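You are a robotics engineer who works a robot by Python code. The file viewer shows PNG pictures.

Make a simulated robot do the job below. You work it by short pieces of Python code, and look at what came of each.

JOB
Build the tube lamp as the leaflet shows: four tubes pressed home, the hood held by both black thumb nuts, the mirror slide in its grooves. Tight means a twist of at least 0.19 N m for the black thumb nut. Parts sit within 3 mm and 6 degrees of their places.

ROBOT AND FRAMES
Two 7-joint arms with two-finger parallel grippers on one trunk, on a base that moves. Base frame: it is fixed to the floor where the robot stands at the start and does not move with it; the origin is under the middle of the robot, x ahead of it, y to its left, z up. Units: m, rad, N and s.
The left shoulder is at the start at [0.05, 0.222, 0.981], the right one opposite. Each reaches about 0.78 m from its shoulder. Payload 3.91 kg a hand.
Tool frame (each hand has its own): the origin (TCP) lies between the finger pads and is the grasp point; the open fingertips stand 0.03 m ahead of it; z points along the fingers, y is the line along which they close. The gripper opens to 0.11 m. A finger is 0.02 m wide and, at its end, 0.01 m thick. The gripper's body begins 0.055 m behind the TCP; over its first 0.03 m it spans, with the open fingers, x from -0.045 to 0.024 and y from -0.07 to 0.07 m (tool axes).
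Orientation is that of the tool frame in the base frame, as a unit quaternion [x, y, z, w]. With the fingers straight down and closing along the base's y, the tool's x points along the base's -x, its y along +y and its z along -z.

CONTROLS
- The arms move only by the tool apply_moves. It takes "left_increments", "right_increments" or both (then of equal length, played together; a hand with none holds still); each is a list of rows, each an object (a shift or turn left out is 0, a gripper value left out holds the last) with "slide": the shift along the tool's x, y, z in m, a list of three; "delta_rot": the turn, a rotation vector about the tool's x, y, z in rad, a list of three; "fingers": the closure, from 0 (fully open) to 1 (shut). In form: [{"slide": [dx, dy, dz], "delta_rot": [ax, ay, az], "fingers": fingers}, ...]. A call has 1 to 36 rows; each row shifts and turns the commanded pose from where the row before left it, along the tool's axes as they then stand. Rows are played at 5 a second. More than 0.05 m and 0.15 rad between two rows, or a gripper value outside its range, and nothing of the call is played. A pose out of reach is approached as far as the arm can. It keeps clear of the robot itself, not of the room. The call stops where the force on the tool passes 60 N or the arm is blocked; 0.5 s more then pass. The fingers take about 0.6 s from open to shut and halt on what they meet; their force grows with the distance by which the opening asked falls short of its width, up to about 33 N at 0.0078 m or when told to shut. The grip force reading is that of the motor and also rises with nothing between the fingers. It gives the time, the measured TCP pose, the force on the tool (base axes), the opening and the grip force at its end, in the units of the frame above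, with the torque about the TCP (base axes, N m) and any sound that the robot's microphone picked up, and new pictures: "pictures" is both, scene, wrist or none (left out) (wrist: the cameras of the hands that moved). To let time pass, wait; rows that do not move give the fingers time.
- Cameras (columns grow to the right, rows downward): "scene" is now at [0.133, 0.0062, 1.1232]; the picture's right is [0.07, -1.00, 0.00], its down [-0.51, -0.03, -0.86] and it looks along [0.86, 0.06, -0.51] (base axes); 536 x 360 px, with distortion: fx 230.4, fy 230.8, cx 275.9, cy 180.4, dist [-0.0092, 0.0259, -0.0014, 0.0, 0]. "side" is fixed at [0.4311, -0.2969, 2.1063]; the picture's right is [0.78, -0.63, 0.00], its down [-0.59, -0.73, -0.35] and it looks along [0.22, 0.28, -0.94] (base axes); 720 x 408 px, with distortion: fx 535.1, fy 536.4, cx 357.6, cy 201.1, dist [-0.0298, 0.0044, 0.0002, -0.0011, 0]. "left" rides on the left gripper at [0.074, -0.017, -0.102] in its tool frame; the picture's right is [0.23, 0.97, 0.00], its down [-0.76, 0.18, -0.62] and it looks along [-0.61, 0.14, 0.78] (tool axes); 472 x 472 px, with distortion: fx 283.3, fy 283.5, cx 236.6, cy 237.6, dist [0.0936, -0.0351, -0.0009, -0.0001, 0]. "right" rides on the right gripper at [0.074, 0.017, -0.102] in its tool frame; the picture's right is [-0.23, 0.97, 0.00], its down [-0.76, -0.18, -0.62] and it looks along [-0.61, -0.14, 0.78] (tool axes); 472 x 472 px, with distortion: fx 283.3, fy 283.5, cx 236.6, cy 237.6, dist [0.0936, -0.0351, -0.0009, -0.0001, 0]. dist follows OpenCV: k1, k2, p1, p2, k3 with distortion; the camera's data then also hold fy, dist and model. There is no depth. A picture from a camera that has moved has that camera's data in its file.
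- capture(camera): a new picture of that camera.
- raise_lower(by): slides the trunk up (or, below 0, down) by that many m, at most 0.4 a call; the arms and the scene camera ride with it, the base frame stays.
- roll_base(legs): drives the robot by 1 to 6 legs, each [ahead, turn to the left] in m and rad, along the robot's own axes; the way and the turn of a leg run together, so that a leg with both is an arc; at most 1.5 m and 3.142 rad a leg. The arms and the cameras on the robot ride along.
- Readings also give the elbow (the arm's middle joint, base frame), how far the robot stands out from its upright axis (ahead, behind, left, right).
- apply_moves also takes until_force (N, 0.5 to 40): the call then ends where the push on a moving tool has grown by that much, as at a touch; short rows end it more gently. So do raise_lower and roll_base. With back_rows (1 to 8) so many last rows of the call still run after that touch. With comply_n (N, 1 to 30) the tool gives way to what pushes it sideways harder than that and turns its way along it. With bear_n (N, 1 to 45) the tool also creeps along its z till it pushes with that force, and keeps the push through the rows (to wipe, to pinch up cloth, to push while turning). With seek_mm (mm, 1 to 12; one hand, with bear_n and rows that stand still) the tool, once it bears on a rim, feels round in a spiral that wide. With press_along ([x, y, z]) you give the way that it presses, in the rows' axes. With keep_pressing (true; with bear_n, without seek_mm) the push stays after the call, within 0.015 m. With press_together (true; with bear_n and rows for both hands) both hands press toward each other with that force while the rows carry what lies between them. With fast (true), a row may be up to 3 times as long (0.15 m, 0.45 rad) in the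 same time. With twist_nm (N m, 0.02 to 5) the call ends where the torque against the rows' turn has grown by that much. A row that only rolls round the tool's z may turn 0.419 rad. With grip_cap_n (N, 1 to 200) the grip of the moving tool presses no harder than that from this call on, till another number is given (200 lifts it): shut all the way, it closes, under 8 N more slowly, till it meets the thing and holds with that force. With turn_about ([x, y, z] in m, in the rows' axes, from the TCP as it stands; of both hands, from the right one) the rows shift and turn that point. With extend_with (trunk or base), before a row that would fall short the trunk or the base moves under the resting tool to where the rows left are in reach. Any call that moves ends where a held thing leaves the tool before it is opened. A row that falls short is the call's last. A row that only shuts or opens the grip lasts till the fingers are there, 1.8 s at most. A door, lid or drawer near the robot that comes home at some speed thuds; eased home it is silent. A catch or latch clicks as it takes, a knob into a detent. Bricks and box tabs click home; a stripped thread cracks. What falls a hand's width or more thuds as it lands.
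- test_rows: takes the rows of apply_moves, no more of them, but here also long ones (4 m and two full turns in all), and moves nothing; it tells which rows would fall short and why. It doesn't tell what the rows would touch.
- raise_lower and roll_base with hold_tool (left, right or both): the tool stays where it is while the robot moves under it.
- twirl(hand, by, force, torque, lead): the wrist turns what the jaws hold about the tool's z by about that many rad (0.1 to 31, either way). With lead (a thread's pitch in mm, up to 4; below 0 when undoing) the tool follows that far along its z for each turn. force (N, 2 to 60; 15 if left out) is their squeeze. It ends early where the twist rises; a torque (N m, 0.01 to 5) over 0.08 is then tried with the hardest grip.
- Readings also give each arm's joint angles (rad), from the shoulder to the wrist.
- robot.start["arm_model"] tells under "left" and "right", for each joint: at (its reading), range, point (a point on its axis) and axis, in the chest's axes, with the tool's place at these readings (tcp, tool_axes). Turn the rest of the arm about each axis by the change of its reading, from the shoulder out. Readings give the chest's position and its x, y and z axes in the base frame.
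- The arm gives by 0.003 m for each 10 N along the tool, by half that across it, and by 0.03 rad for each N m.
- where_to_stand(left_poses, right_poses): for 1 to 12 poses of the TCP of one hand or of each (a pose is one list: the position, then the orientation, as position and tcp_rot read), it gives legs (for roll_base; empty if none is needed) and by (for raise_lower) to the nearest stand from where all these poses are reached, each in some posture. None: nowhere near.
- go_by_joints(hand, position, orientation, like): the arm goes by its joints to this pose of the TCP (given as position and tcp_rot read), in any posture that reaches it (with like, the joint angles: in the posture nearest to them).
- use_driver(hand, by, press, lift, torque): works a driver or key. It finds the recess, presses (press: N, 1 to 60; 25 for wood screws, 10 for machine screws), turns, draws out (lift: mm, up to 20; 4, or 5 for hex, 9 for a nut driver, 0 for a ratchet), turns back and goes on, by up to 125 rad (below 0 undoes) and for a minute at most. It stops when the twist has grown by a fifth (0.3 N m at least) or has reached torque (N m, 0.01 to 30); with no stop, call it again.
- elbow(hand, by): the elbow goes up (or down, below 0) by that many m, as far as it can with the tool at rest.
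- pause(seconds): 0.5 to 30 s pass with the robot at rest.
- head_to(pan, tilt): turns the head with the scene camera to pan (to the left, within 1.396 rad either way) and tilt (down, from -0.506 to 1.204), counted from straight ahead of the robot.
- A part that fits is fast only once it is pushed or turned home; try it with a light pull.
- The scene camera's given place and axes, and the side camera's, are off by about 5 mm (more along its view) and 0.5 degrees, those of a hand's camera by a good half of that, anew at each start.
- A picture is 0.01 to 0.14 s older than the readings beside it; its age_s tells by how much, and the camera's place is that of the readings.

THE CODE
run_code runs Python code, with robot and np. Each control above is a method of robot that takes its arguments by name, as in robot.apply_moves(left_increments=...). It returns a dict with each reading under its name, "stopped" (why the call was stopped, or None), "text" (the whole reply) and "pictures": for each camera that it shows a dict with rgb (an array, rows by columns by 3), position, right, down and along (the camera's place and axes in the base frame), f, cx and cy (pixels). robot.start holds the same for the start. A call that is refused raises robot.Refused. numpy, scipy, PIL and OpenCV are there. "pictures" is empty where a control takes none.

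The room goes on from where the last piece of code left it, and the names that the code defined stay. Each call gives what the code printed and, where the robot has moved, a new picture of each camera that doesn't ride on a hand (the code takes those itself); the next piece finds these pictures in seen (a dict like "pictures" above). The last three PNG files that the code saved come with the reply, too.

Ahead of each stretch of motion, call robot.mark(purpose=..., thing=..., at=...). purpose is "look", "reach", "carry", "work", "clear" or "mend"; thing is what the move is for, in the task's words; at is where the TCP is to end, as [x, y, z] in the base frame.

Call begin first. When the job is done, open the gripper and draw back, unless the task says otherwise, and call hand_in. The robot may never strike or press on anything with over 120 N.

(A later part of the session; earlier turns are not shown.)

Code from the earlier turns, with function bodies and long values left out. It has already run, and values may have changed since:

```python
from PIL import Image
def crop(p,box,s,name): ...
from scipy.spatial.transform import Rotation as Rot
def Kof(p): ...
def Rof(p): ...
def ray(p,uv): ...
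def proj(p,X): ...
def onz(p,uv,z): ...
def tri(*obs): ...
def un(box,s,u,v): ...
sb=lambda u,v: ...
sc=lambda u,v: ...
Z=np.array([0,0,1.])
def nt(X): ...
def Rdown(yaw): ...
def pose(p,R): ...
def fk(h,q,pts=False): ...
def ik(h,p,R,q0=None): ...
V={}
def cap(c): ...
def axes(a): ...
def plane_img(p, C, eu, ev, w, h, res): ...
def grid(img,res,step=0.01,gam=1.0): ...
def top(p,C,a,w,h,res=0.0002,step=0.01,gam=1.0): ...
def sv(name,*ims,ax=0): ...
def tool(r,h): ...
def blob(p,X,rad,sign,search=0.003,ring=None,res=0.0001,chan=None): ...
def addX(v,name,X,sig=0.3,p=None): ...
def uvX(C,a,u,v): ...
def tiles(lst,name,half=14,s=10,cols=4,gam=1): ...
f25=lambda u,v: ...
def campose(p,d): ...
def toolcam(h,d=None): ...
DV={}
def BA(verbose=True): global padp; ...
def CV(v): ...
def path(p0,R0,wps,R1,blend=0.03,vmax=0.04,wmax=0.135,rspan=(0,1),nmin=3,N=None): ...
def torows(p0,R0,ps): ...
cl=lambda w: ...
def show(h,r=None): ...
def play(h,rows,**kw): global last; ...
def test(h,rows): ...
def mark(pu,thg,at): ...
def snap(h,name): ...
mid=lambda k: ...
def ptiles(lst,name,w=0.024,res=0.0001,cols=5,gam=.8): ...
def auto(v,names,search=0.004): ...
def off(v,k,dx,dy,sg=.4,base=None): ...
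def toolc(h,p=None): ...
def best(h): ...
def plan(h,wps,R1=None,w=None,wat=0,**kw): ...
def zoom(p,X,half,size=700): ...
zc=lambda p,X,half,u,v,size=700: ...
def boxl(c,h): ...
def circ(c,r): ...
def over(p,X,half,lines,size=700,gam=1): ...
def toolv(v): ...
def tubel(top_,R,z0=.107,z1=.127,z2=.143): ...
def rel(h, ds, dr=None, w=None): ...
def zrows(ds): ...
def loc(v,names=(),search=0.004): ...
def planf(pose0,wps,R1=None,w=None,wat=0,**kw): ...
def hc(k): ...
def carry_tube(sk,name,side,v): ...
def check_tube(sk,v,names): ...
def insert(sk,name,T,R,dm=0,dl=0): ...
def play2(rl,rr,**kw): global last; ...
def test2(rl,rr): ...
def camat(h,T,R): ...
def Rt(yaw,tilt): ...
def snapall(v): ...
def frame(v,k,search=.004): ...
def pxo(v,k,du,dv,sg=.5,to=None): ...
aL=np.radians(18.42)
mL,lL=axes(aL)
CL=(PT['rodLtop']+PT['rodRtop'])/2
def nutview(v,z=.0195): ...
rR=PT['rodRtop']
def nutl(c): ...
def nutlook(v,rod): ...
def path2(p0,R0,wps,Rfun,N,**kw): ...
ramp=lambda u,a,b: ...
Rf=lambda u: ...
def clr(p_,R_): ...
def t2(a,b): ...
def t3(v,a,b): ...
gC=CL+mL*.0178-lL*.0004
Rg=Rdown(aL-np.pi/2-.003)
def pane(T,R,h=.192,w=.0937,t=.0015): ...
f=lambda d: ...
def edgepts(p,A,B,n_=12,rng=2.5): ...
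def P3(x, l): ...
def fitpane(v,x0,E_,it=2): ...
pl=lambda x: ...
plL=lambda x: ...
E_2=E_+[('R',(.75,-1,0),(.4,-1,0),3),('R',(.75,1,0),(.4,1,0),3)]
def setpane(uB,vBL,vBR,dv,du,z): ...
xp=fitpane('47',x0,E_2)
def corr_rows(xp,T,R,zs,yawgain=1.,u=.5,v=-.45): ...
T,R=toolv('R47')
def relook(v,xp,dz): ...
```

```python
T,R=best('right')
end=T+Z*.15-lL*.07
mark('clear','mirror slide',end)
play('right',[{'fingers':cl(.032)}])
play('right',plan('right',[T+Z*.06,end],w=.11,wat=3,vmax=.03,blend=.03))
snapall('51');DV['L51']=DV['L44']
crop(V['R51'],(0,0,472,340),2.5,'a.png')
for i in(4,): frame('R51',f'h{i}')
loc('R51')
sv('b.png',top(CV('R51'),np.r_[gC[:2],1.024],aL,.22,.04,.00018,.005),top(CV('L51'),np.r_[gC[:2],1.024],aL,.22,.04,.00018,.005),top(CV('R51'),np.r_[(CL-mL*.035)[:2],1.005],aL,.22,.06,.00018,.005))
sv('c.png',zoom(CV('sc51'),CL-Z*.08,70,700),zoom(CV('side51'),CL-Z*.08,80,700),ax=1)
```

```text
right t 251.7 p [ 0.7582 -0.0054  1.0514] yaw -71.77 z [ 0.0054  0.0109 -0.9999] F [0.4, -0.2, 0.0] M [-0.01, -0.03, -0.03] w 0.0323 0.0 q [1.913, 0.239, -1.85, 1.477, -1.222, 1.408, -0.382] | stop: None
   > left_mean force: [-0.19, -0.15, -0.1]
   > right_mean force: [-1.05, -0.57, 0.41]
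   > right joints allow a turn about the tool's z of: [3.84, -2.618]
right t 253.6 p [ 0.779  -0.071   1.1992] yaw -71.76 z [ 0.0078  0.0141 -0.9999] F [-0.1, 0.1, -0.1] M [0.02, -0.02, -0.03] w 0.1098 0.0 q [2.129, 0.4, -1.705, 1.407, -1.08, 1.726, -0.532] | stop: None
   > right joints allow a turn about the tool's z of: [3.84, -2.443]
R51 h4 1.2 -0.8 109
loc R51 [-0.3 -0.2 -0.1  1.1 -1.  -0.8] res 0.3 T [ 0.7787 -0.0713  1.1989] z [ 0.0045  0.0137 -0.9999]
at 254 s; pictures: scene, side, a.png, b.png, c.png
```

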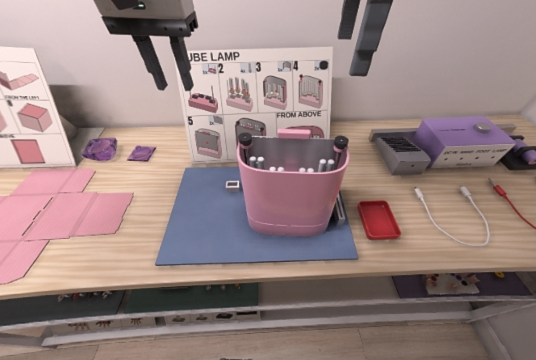

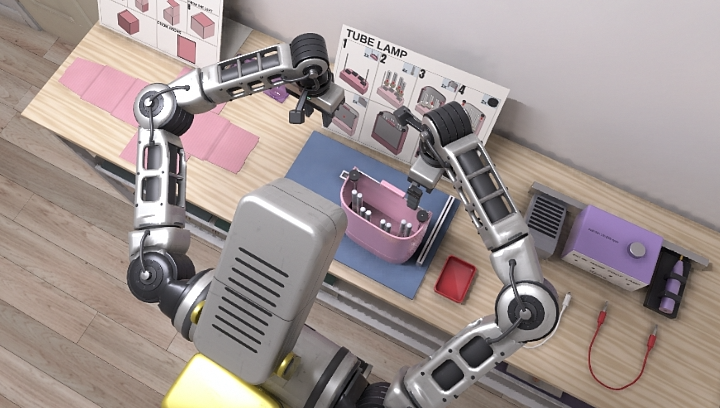

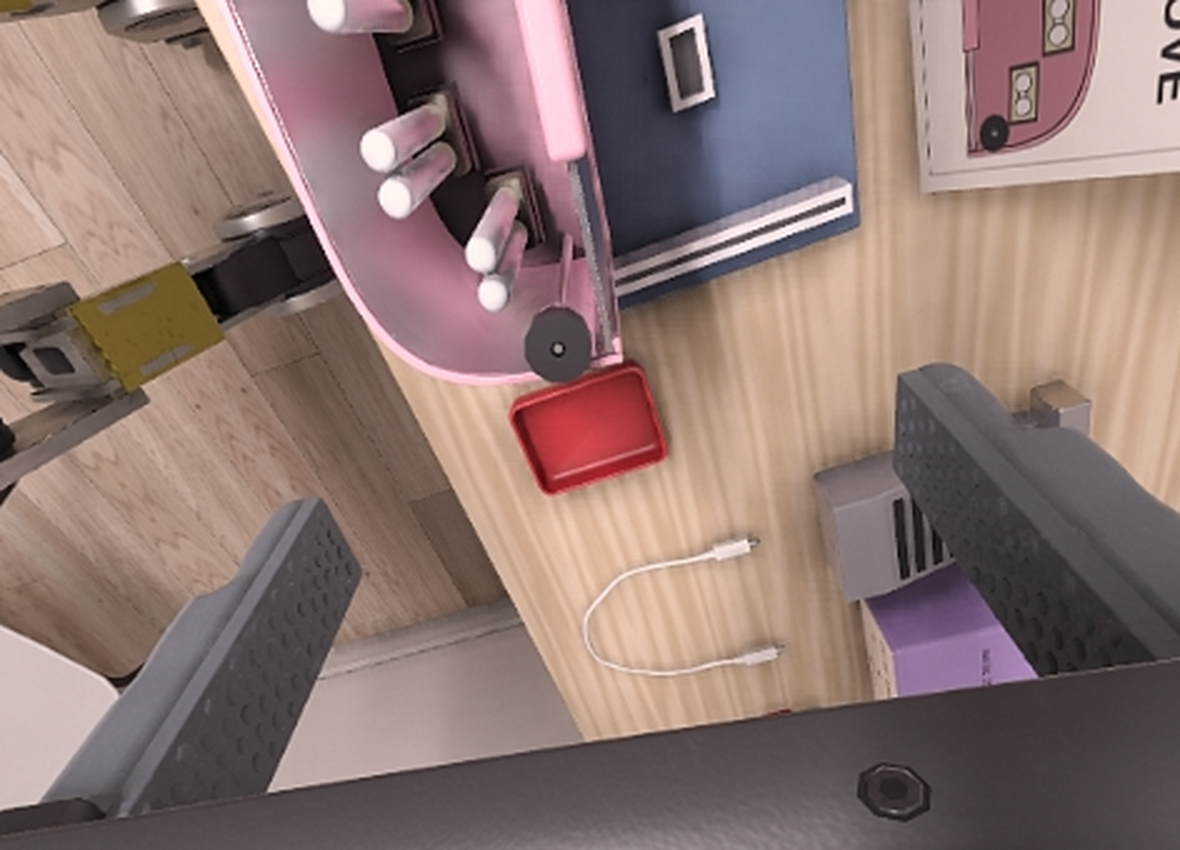

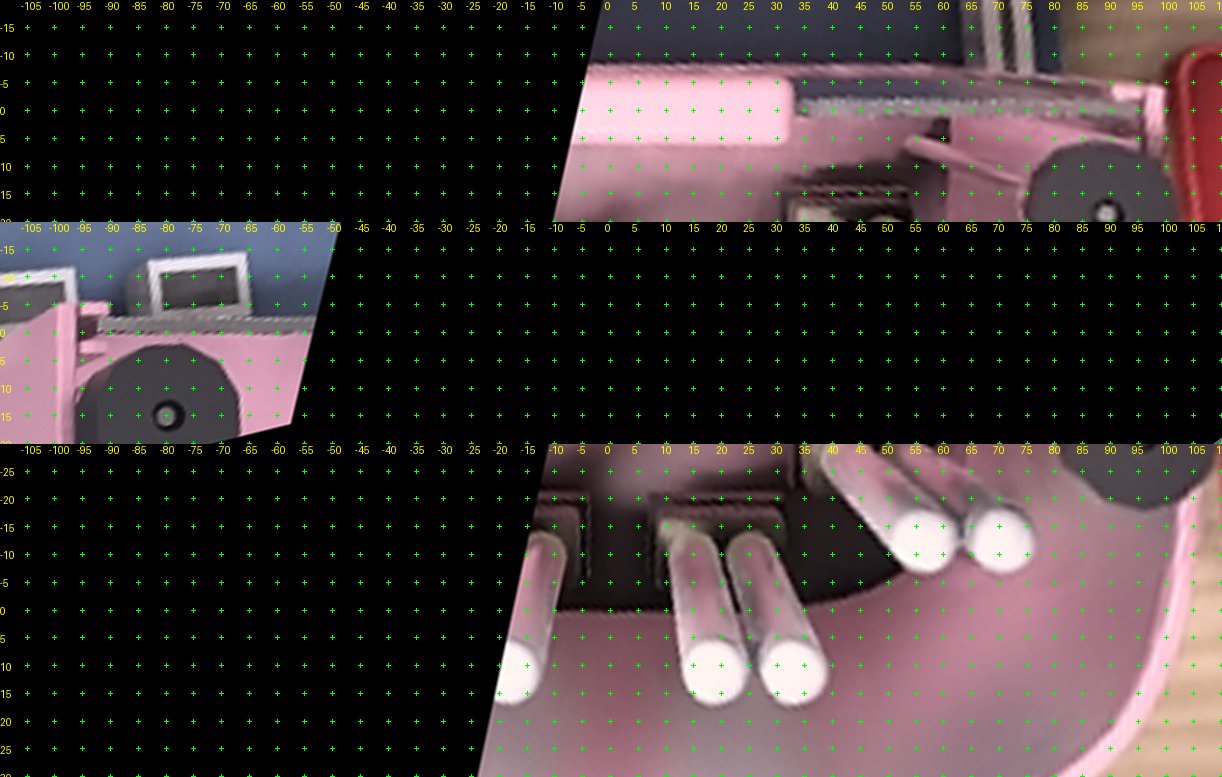

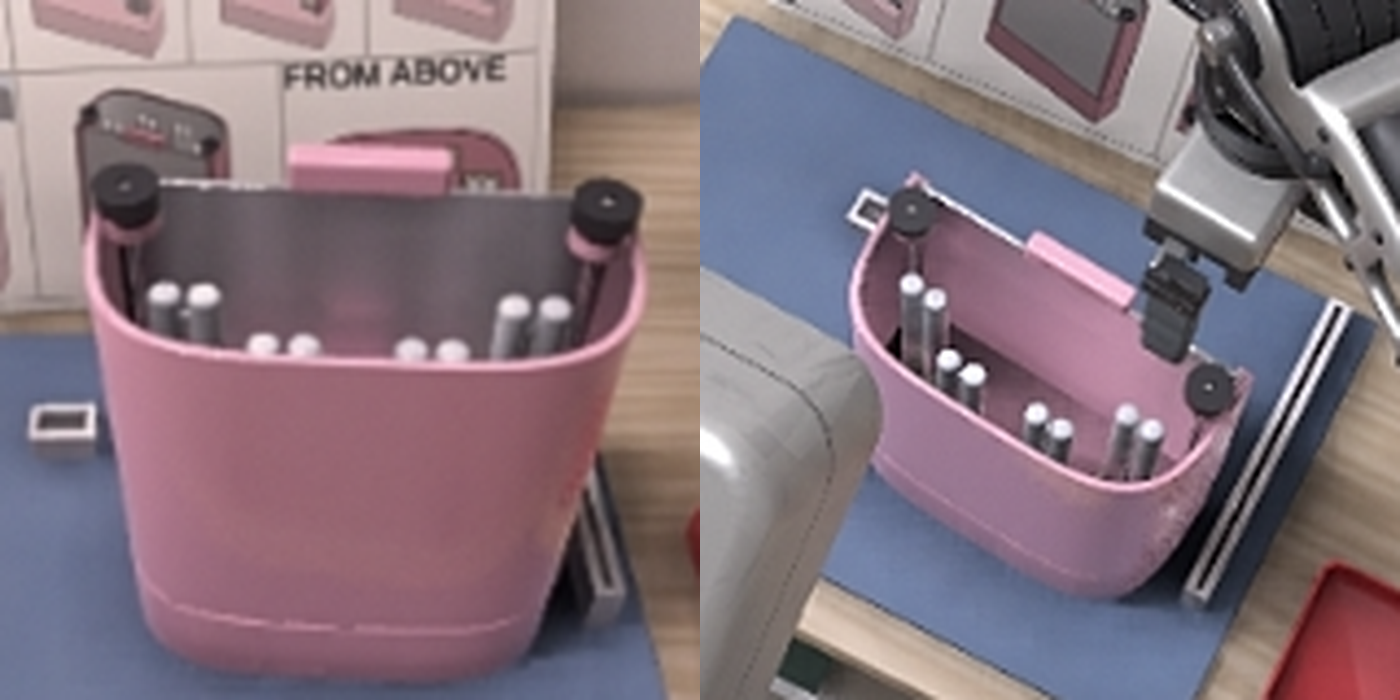

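```python
x0=np.r_[(gC-lL*.002+mL*.001)[:2],.860,0,0,-.004,.094,.164]
U=edgepts(CV('sc51'),P3(x0,(-.45,1,0)),P3(x0,(-.75,1,0)),rng=2)
for u in U[::4]:
    o,d=ray(CV('sc51'),u); X=o+d*((gC+mL*.0025-o)@mL)/(d@mL); print('slide top',X[2].round(4))
print('left corner',tri((CV('L51'),proj(CV('L51'),uvX(np.r_[gC[:2],1.024],aL,-91.9,-1.3))[0]),(CV('side51'),proj(CV('side51'),P3(x0,(1,0,0)))[0])))
for i in range(1,5):
    for s_ in(1,-1):
        X0=np.r_[(mid(f's{i}')+lL*.00725*s_)[:2],1.005]
        A,_=blob(CV('side51'),X0,.0055,1,.003,ring=.007,chan=[0,1,0]);B_,_=blob(CV('sc51'),X0,.0055,1,.003,ring=.007,chan=[0,1,0])
        print(i,((tri((CV('side51'),proj(CV('side51'),A)[0]),(CV('sc51'),proj(CV('sc51'),B_)[0]))[0]-X0)*1000).round(1))
sv('a.png',np.array(Image.blend(Image.fromarray(V['side0']['rgb']),Image.fromarray(V['side51']['rgb']),.5).resize((1440,816),Image.LANCZOS)))
```

```text
slide top 1.021
slide top 1.0244
slide top 1.0213
left corner (array([0.7285, 0.0839, 1.0242]), [array([-0.1,  0.3]), array([-0. ,  0.1])])
1 [-0.4 -0.4  1.6]
1 [-0.8 -0.6  2. ]
2 [-0.3  0.   1.5]
2 [0.  0.2 1.3]
3 [-0.9 -0.3  2.7]
3 [-0.8 -0.1  2.3]
4 [-1.1  0.1  1.7]
4 [-1.4  0.   2.1]
at 254 s; pictures: a.png
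```

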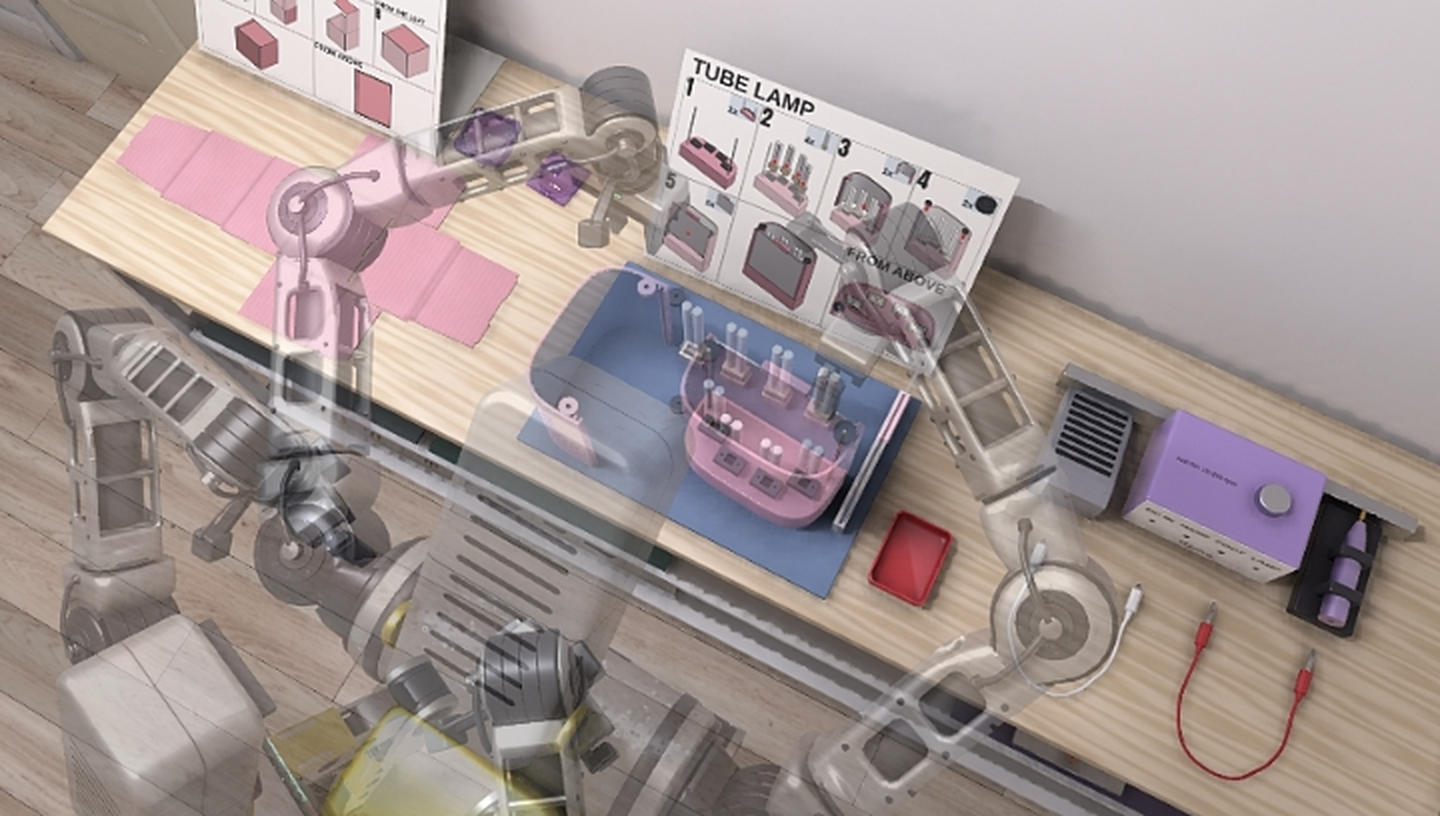

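Request:
hand_in()

```text
Handed in.
```

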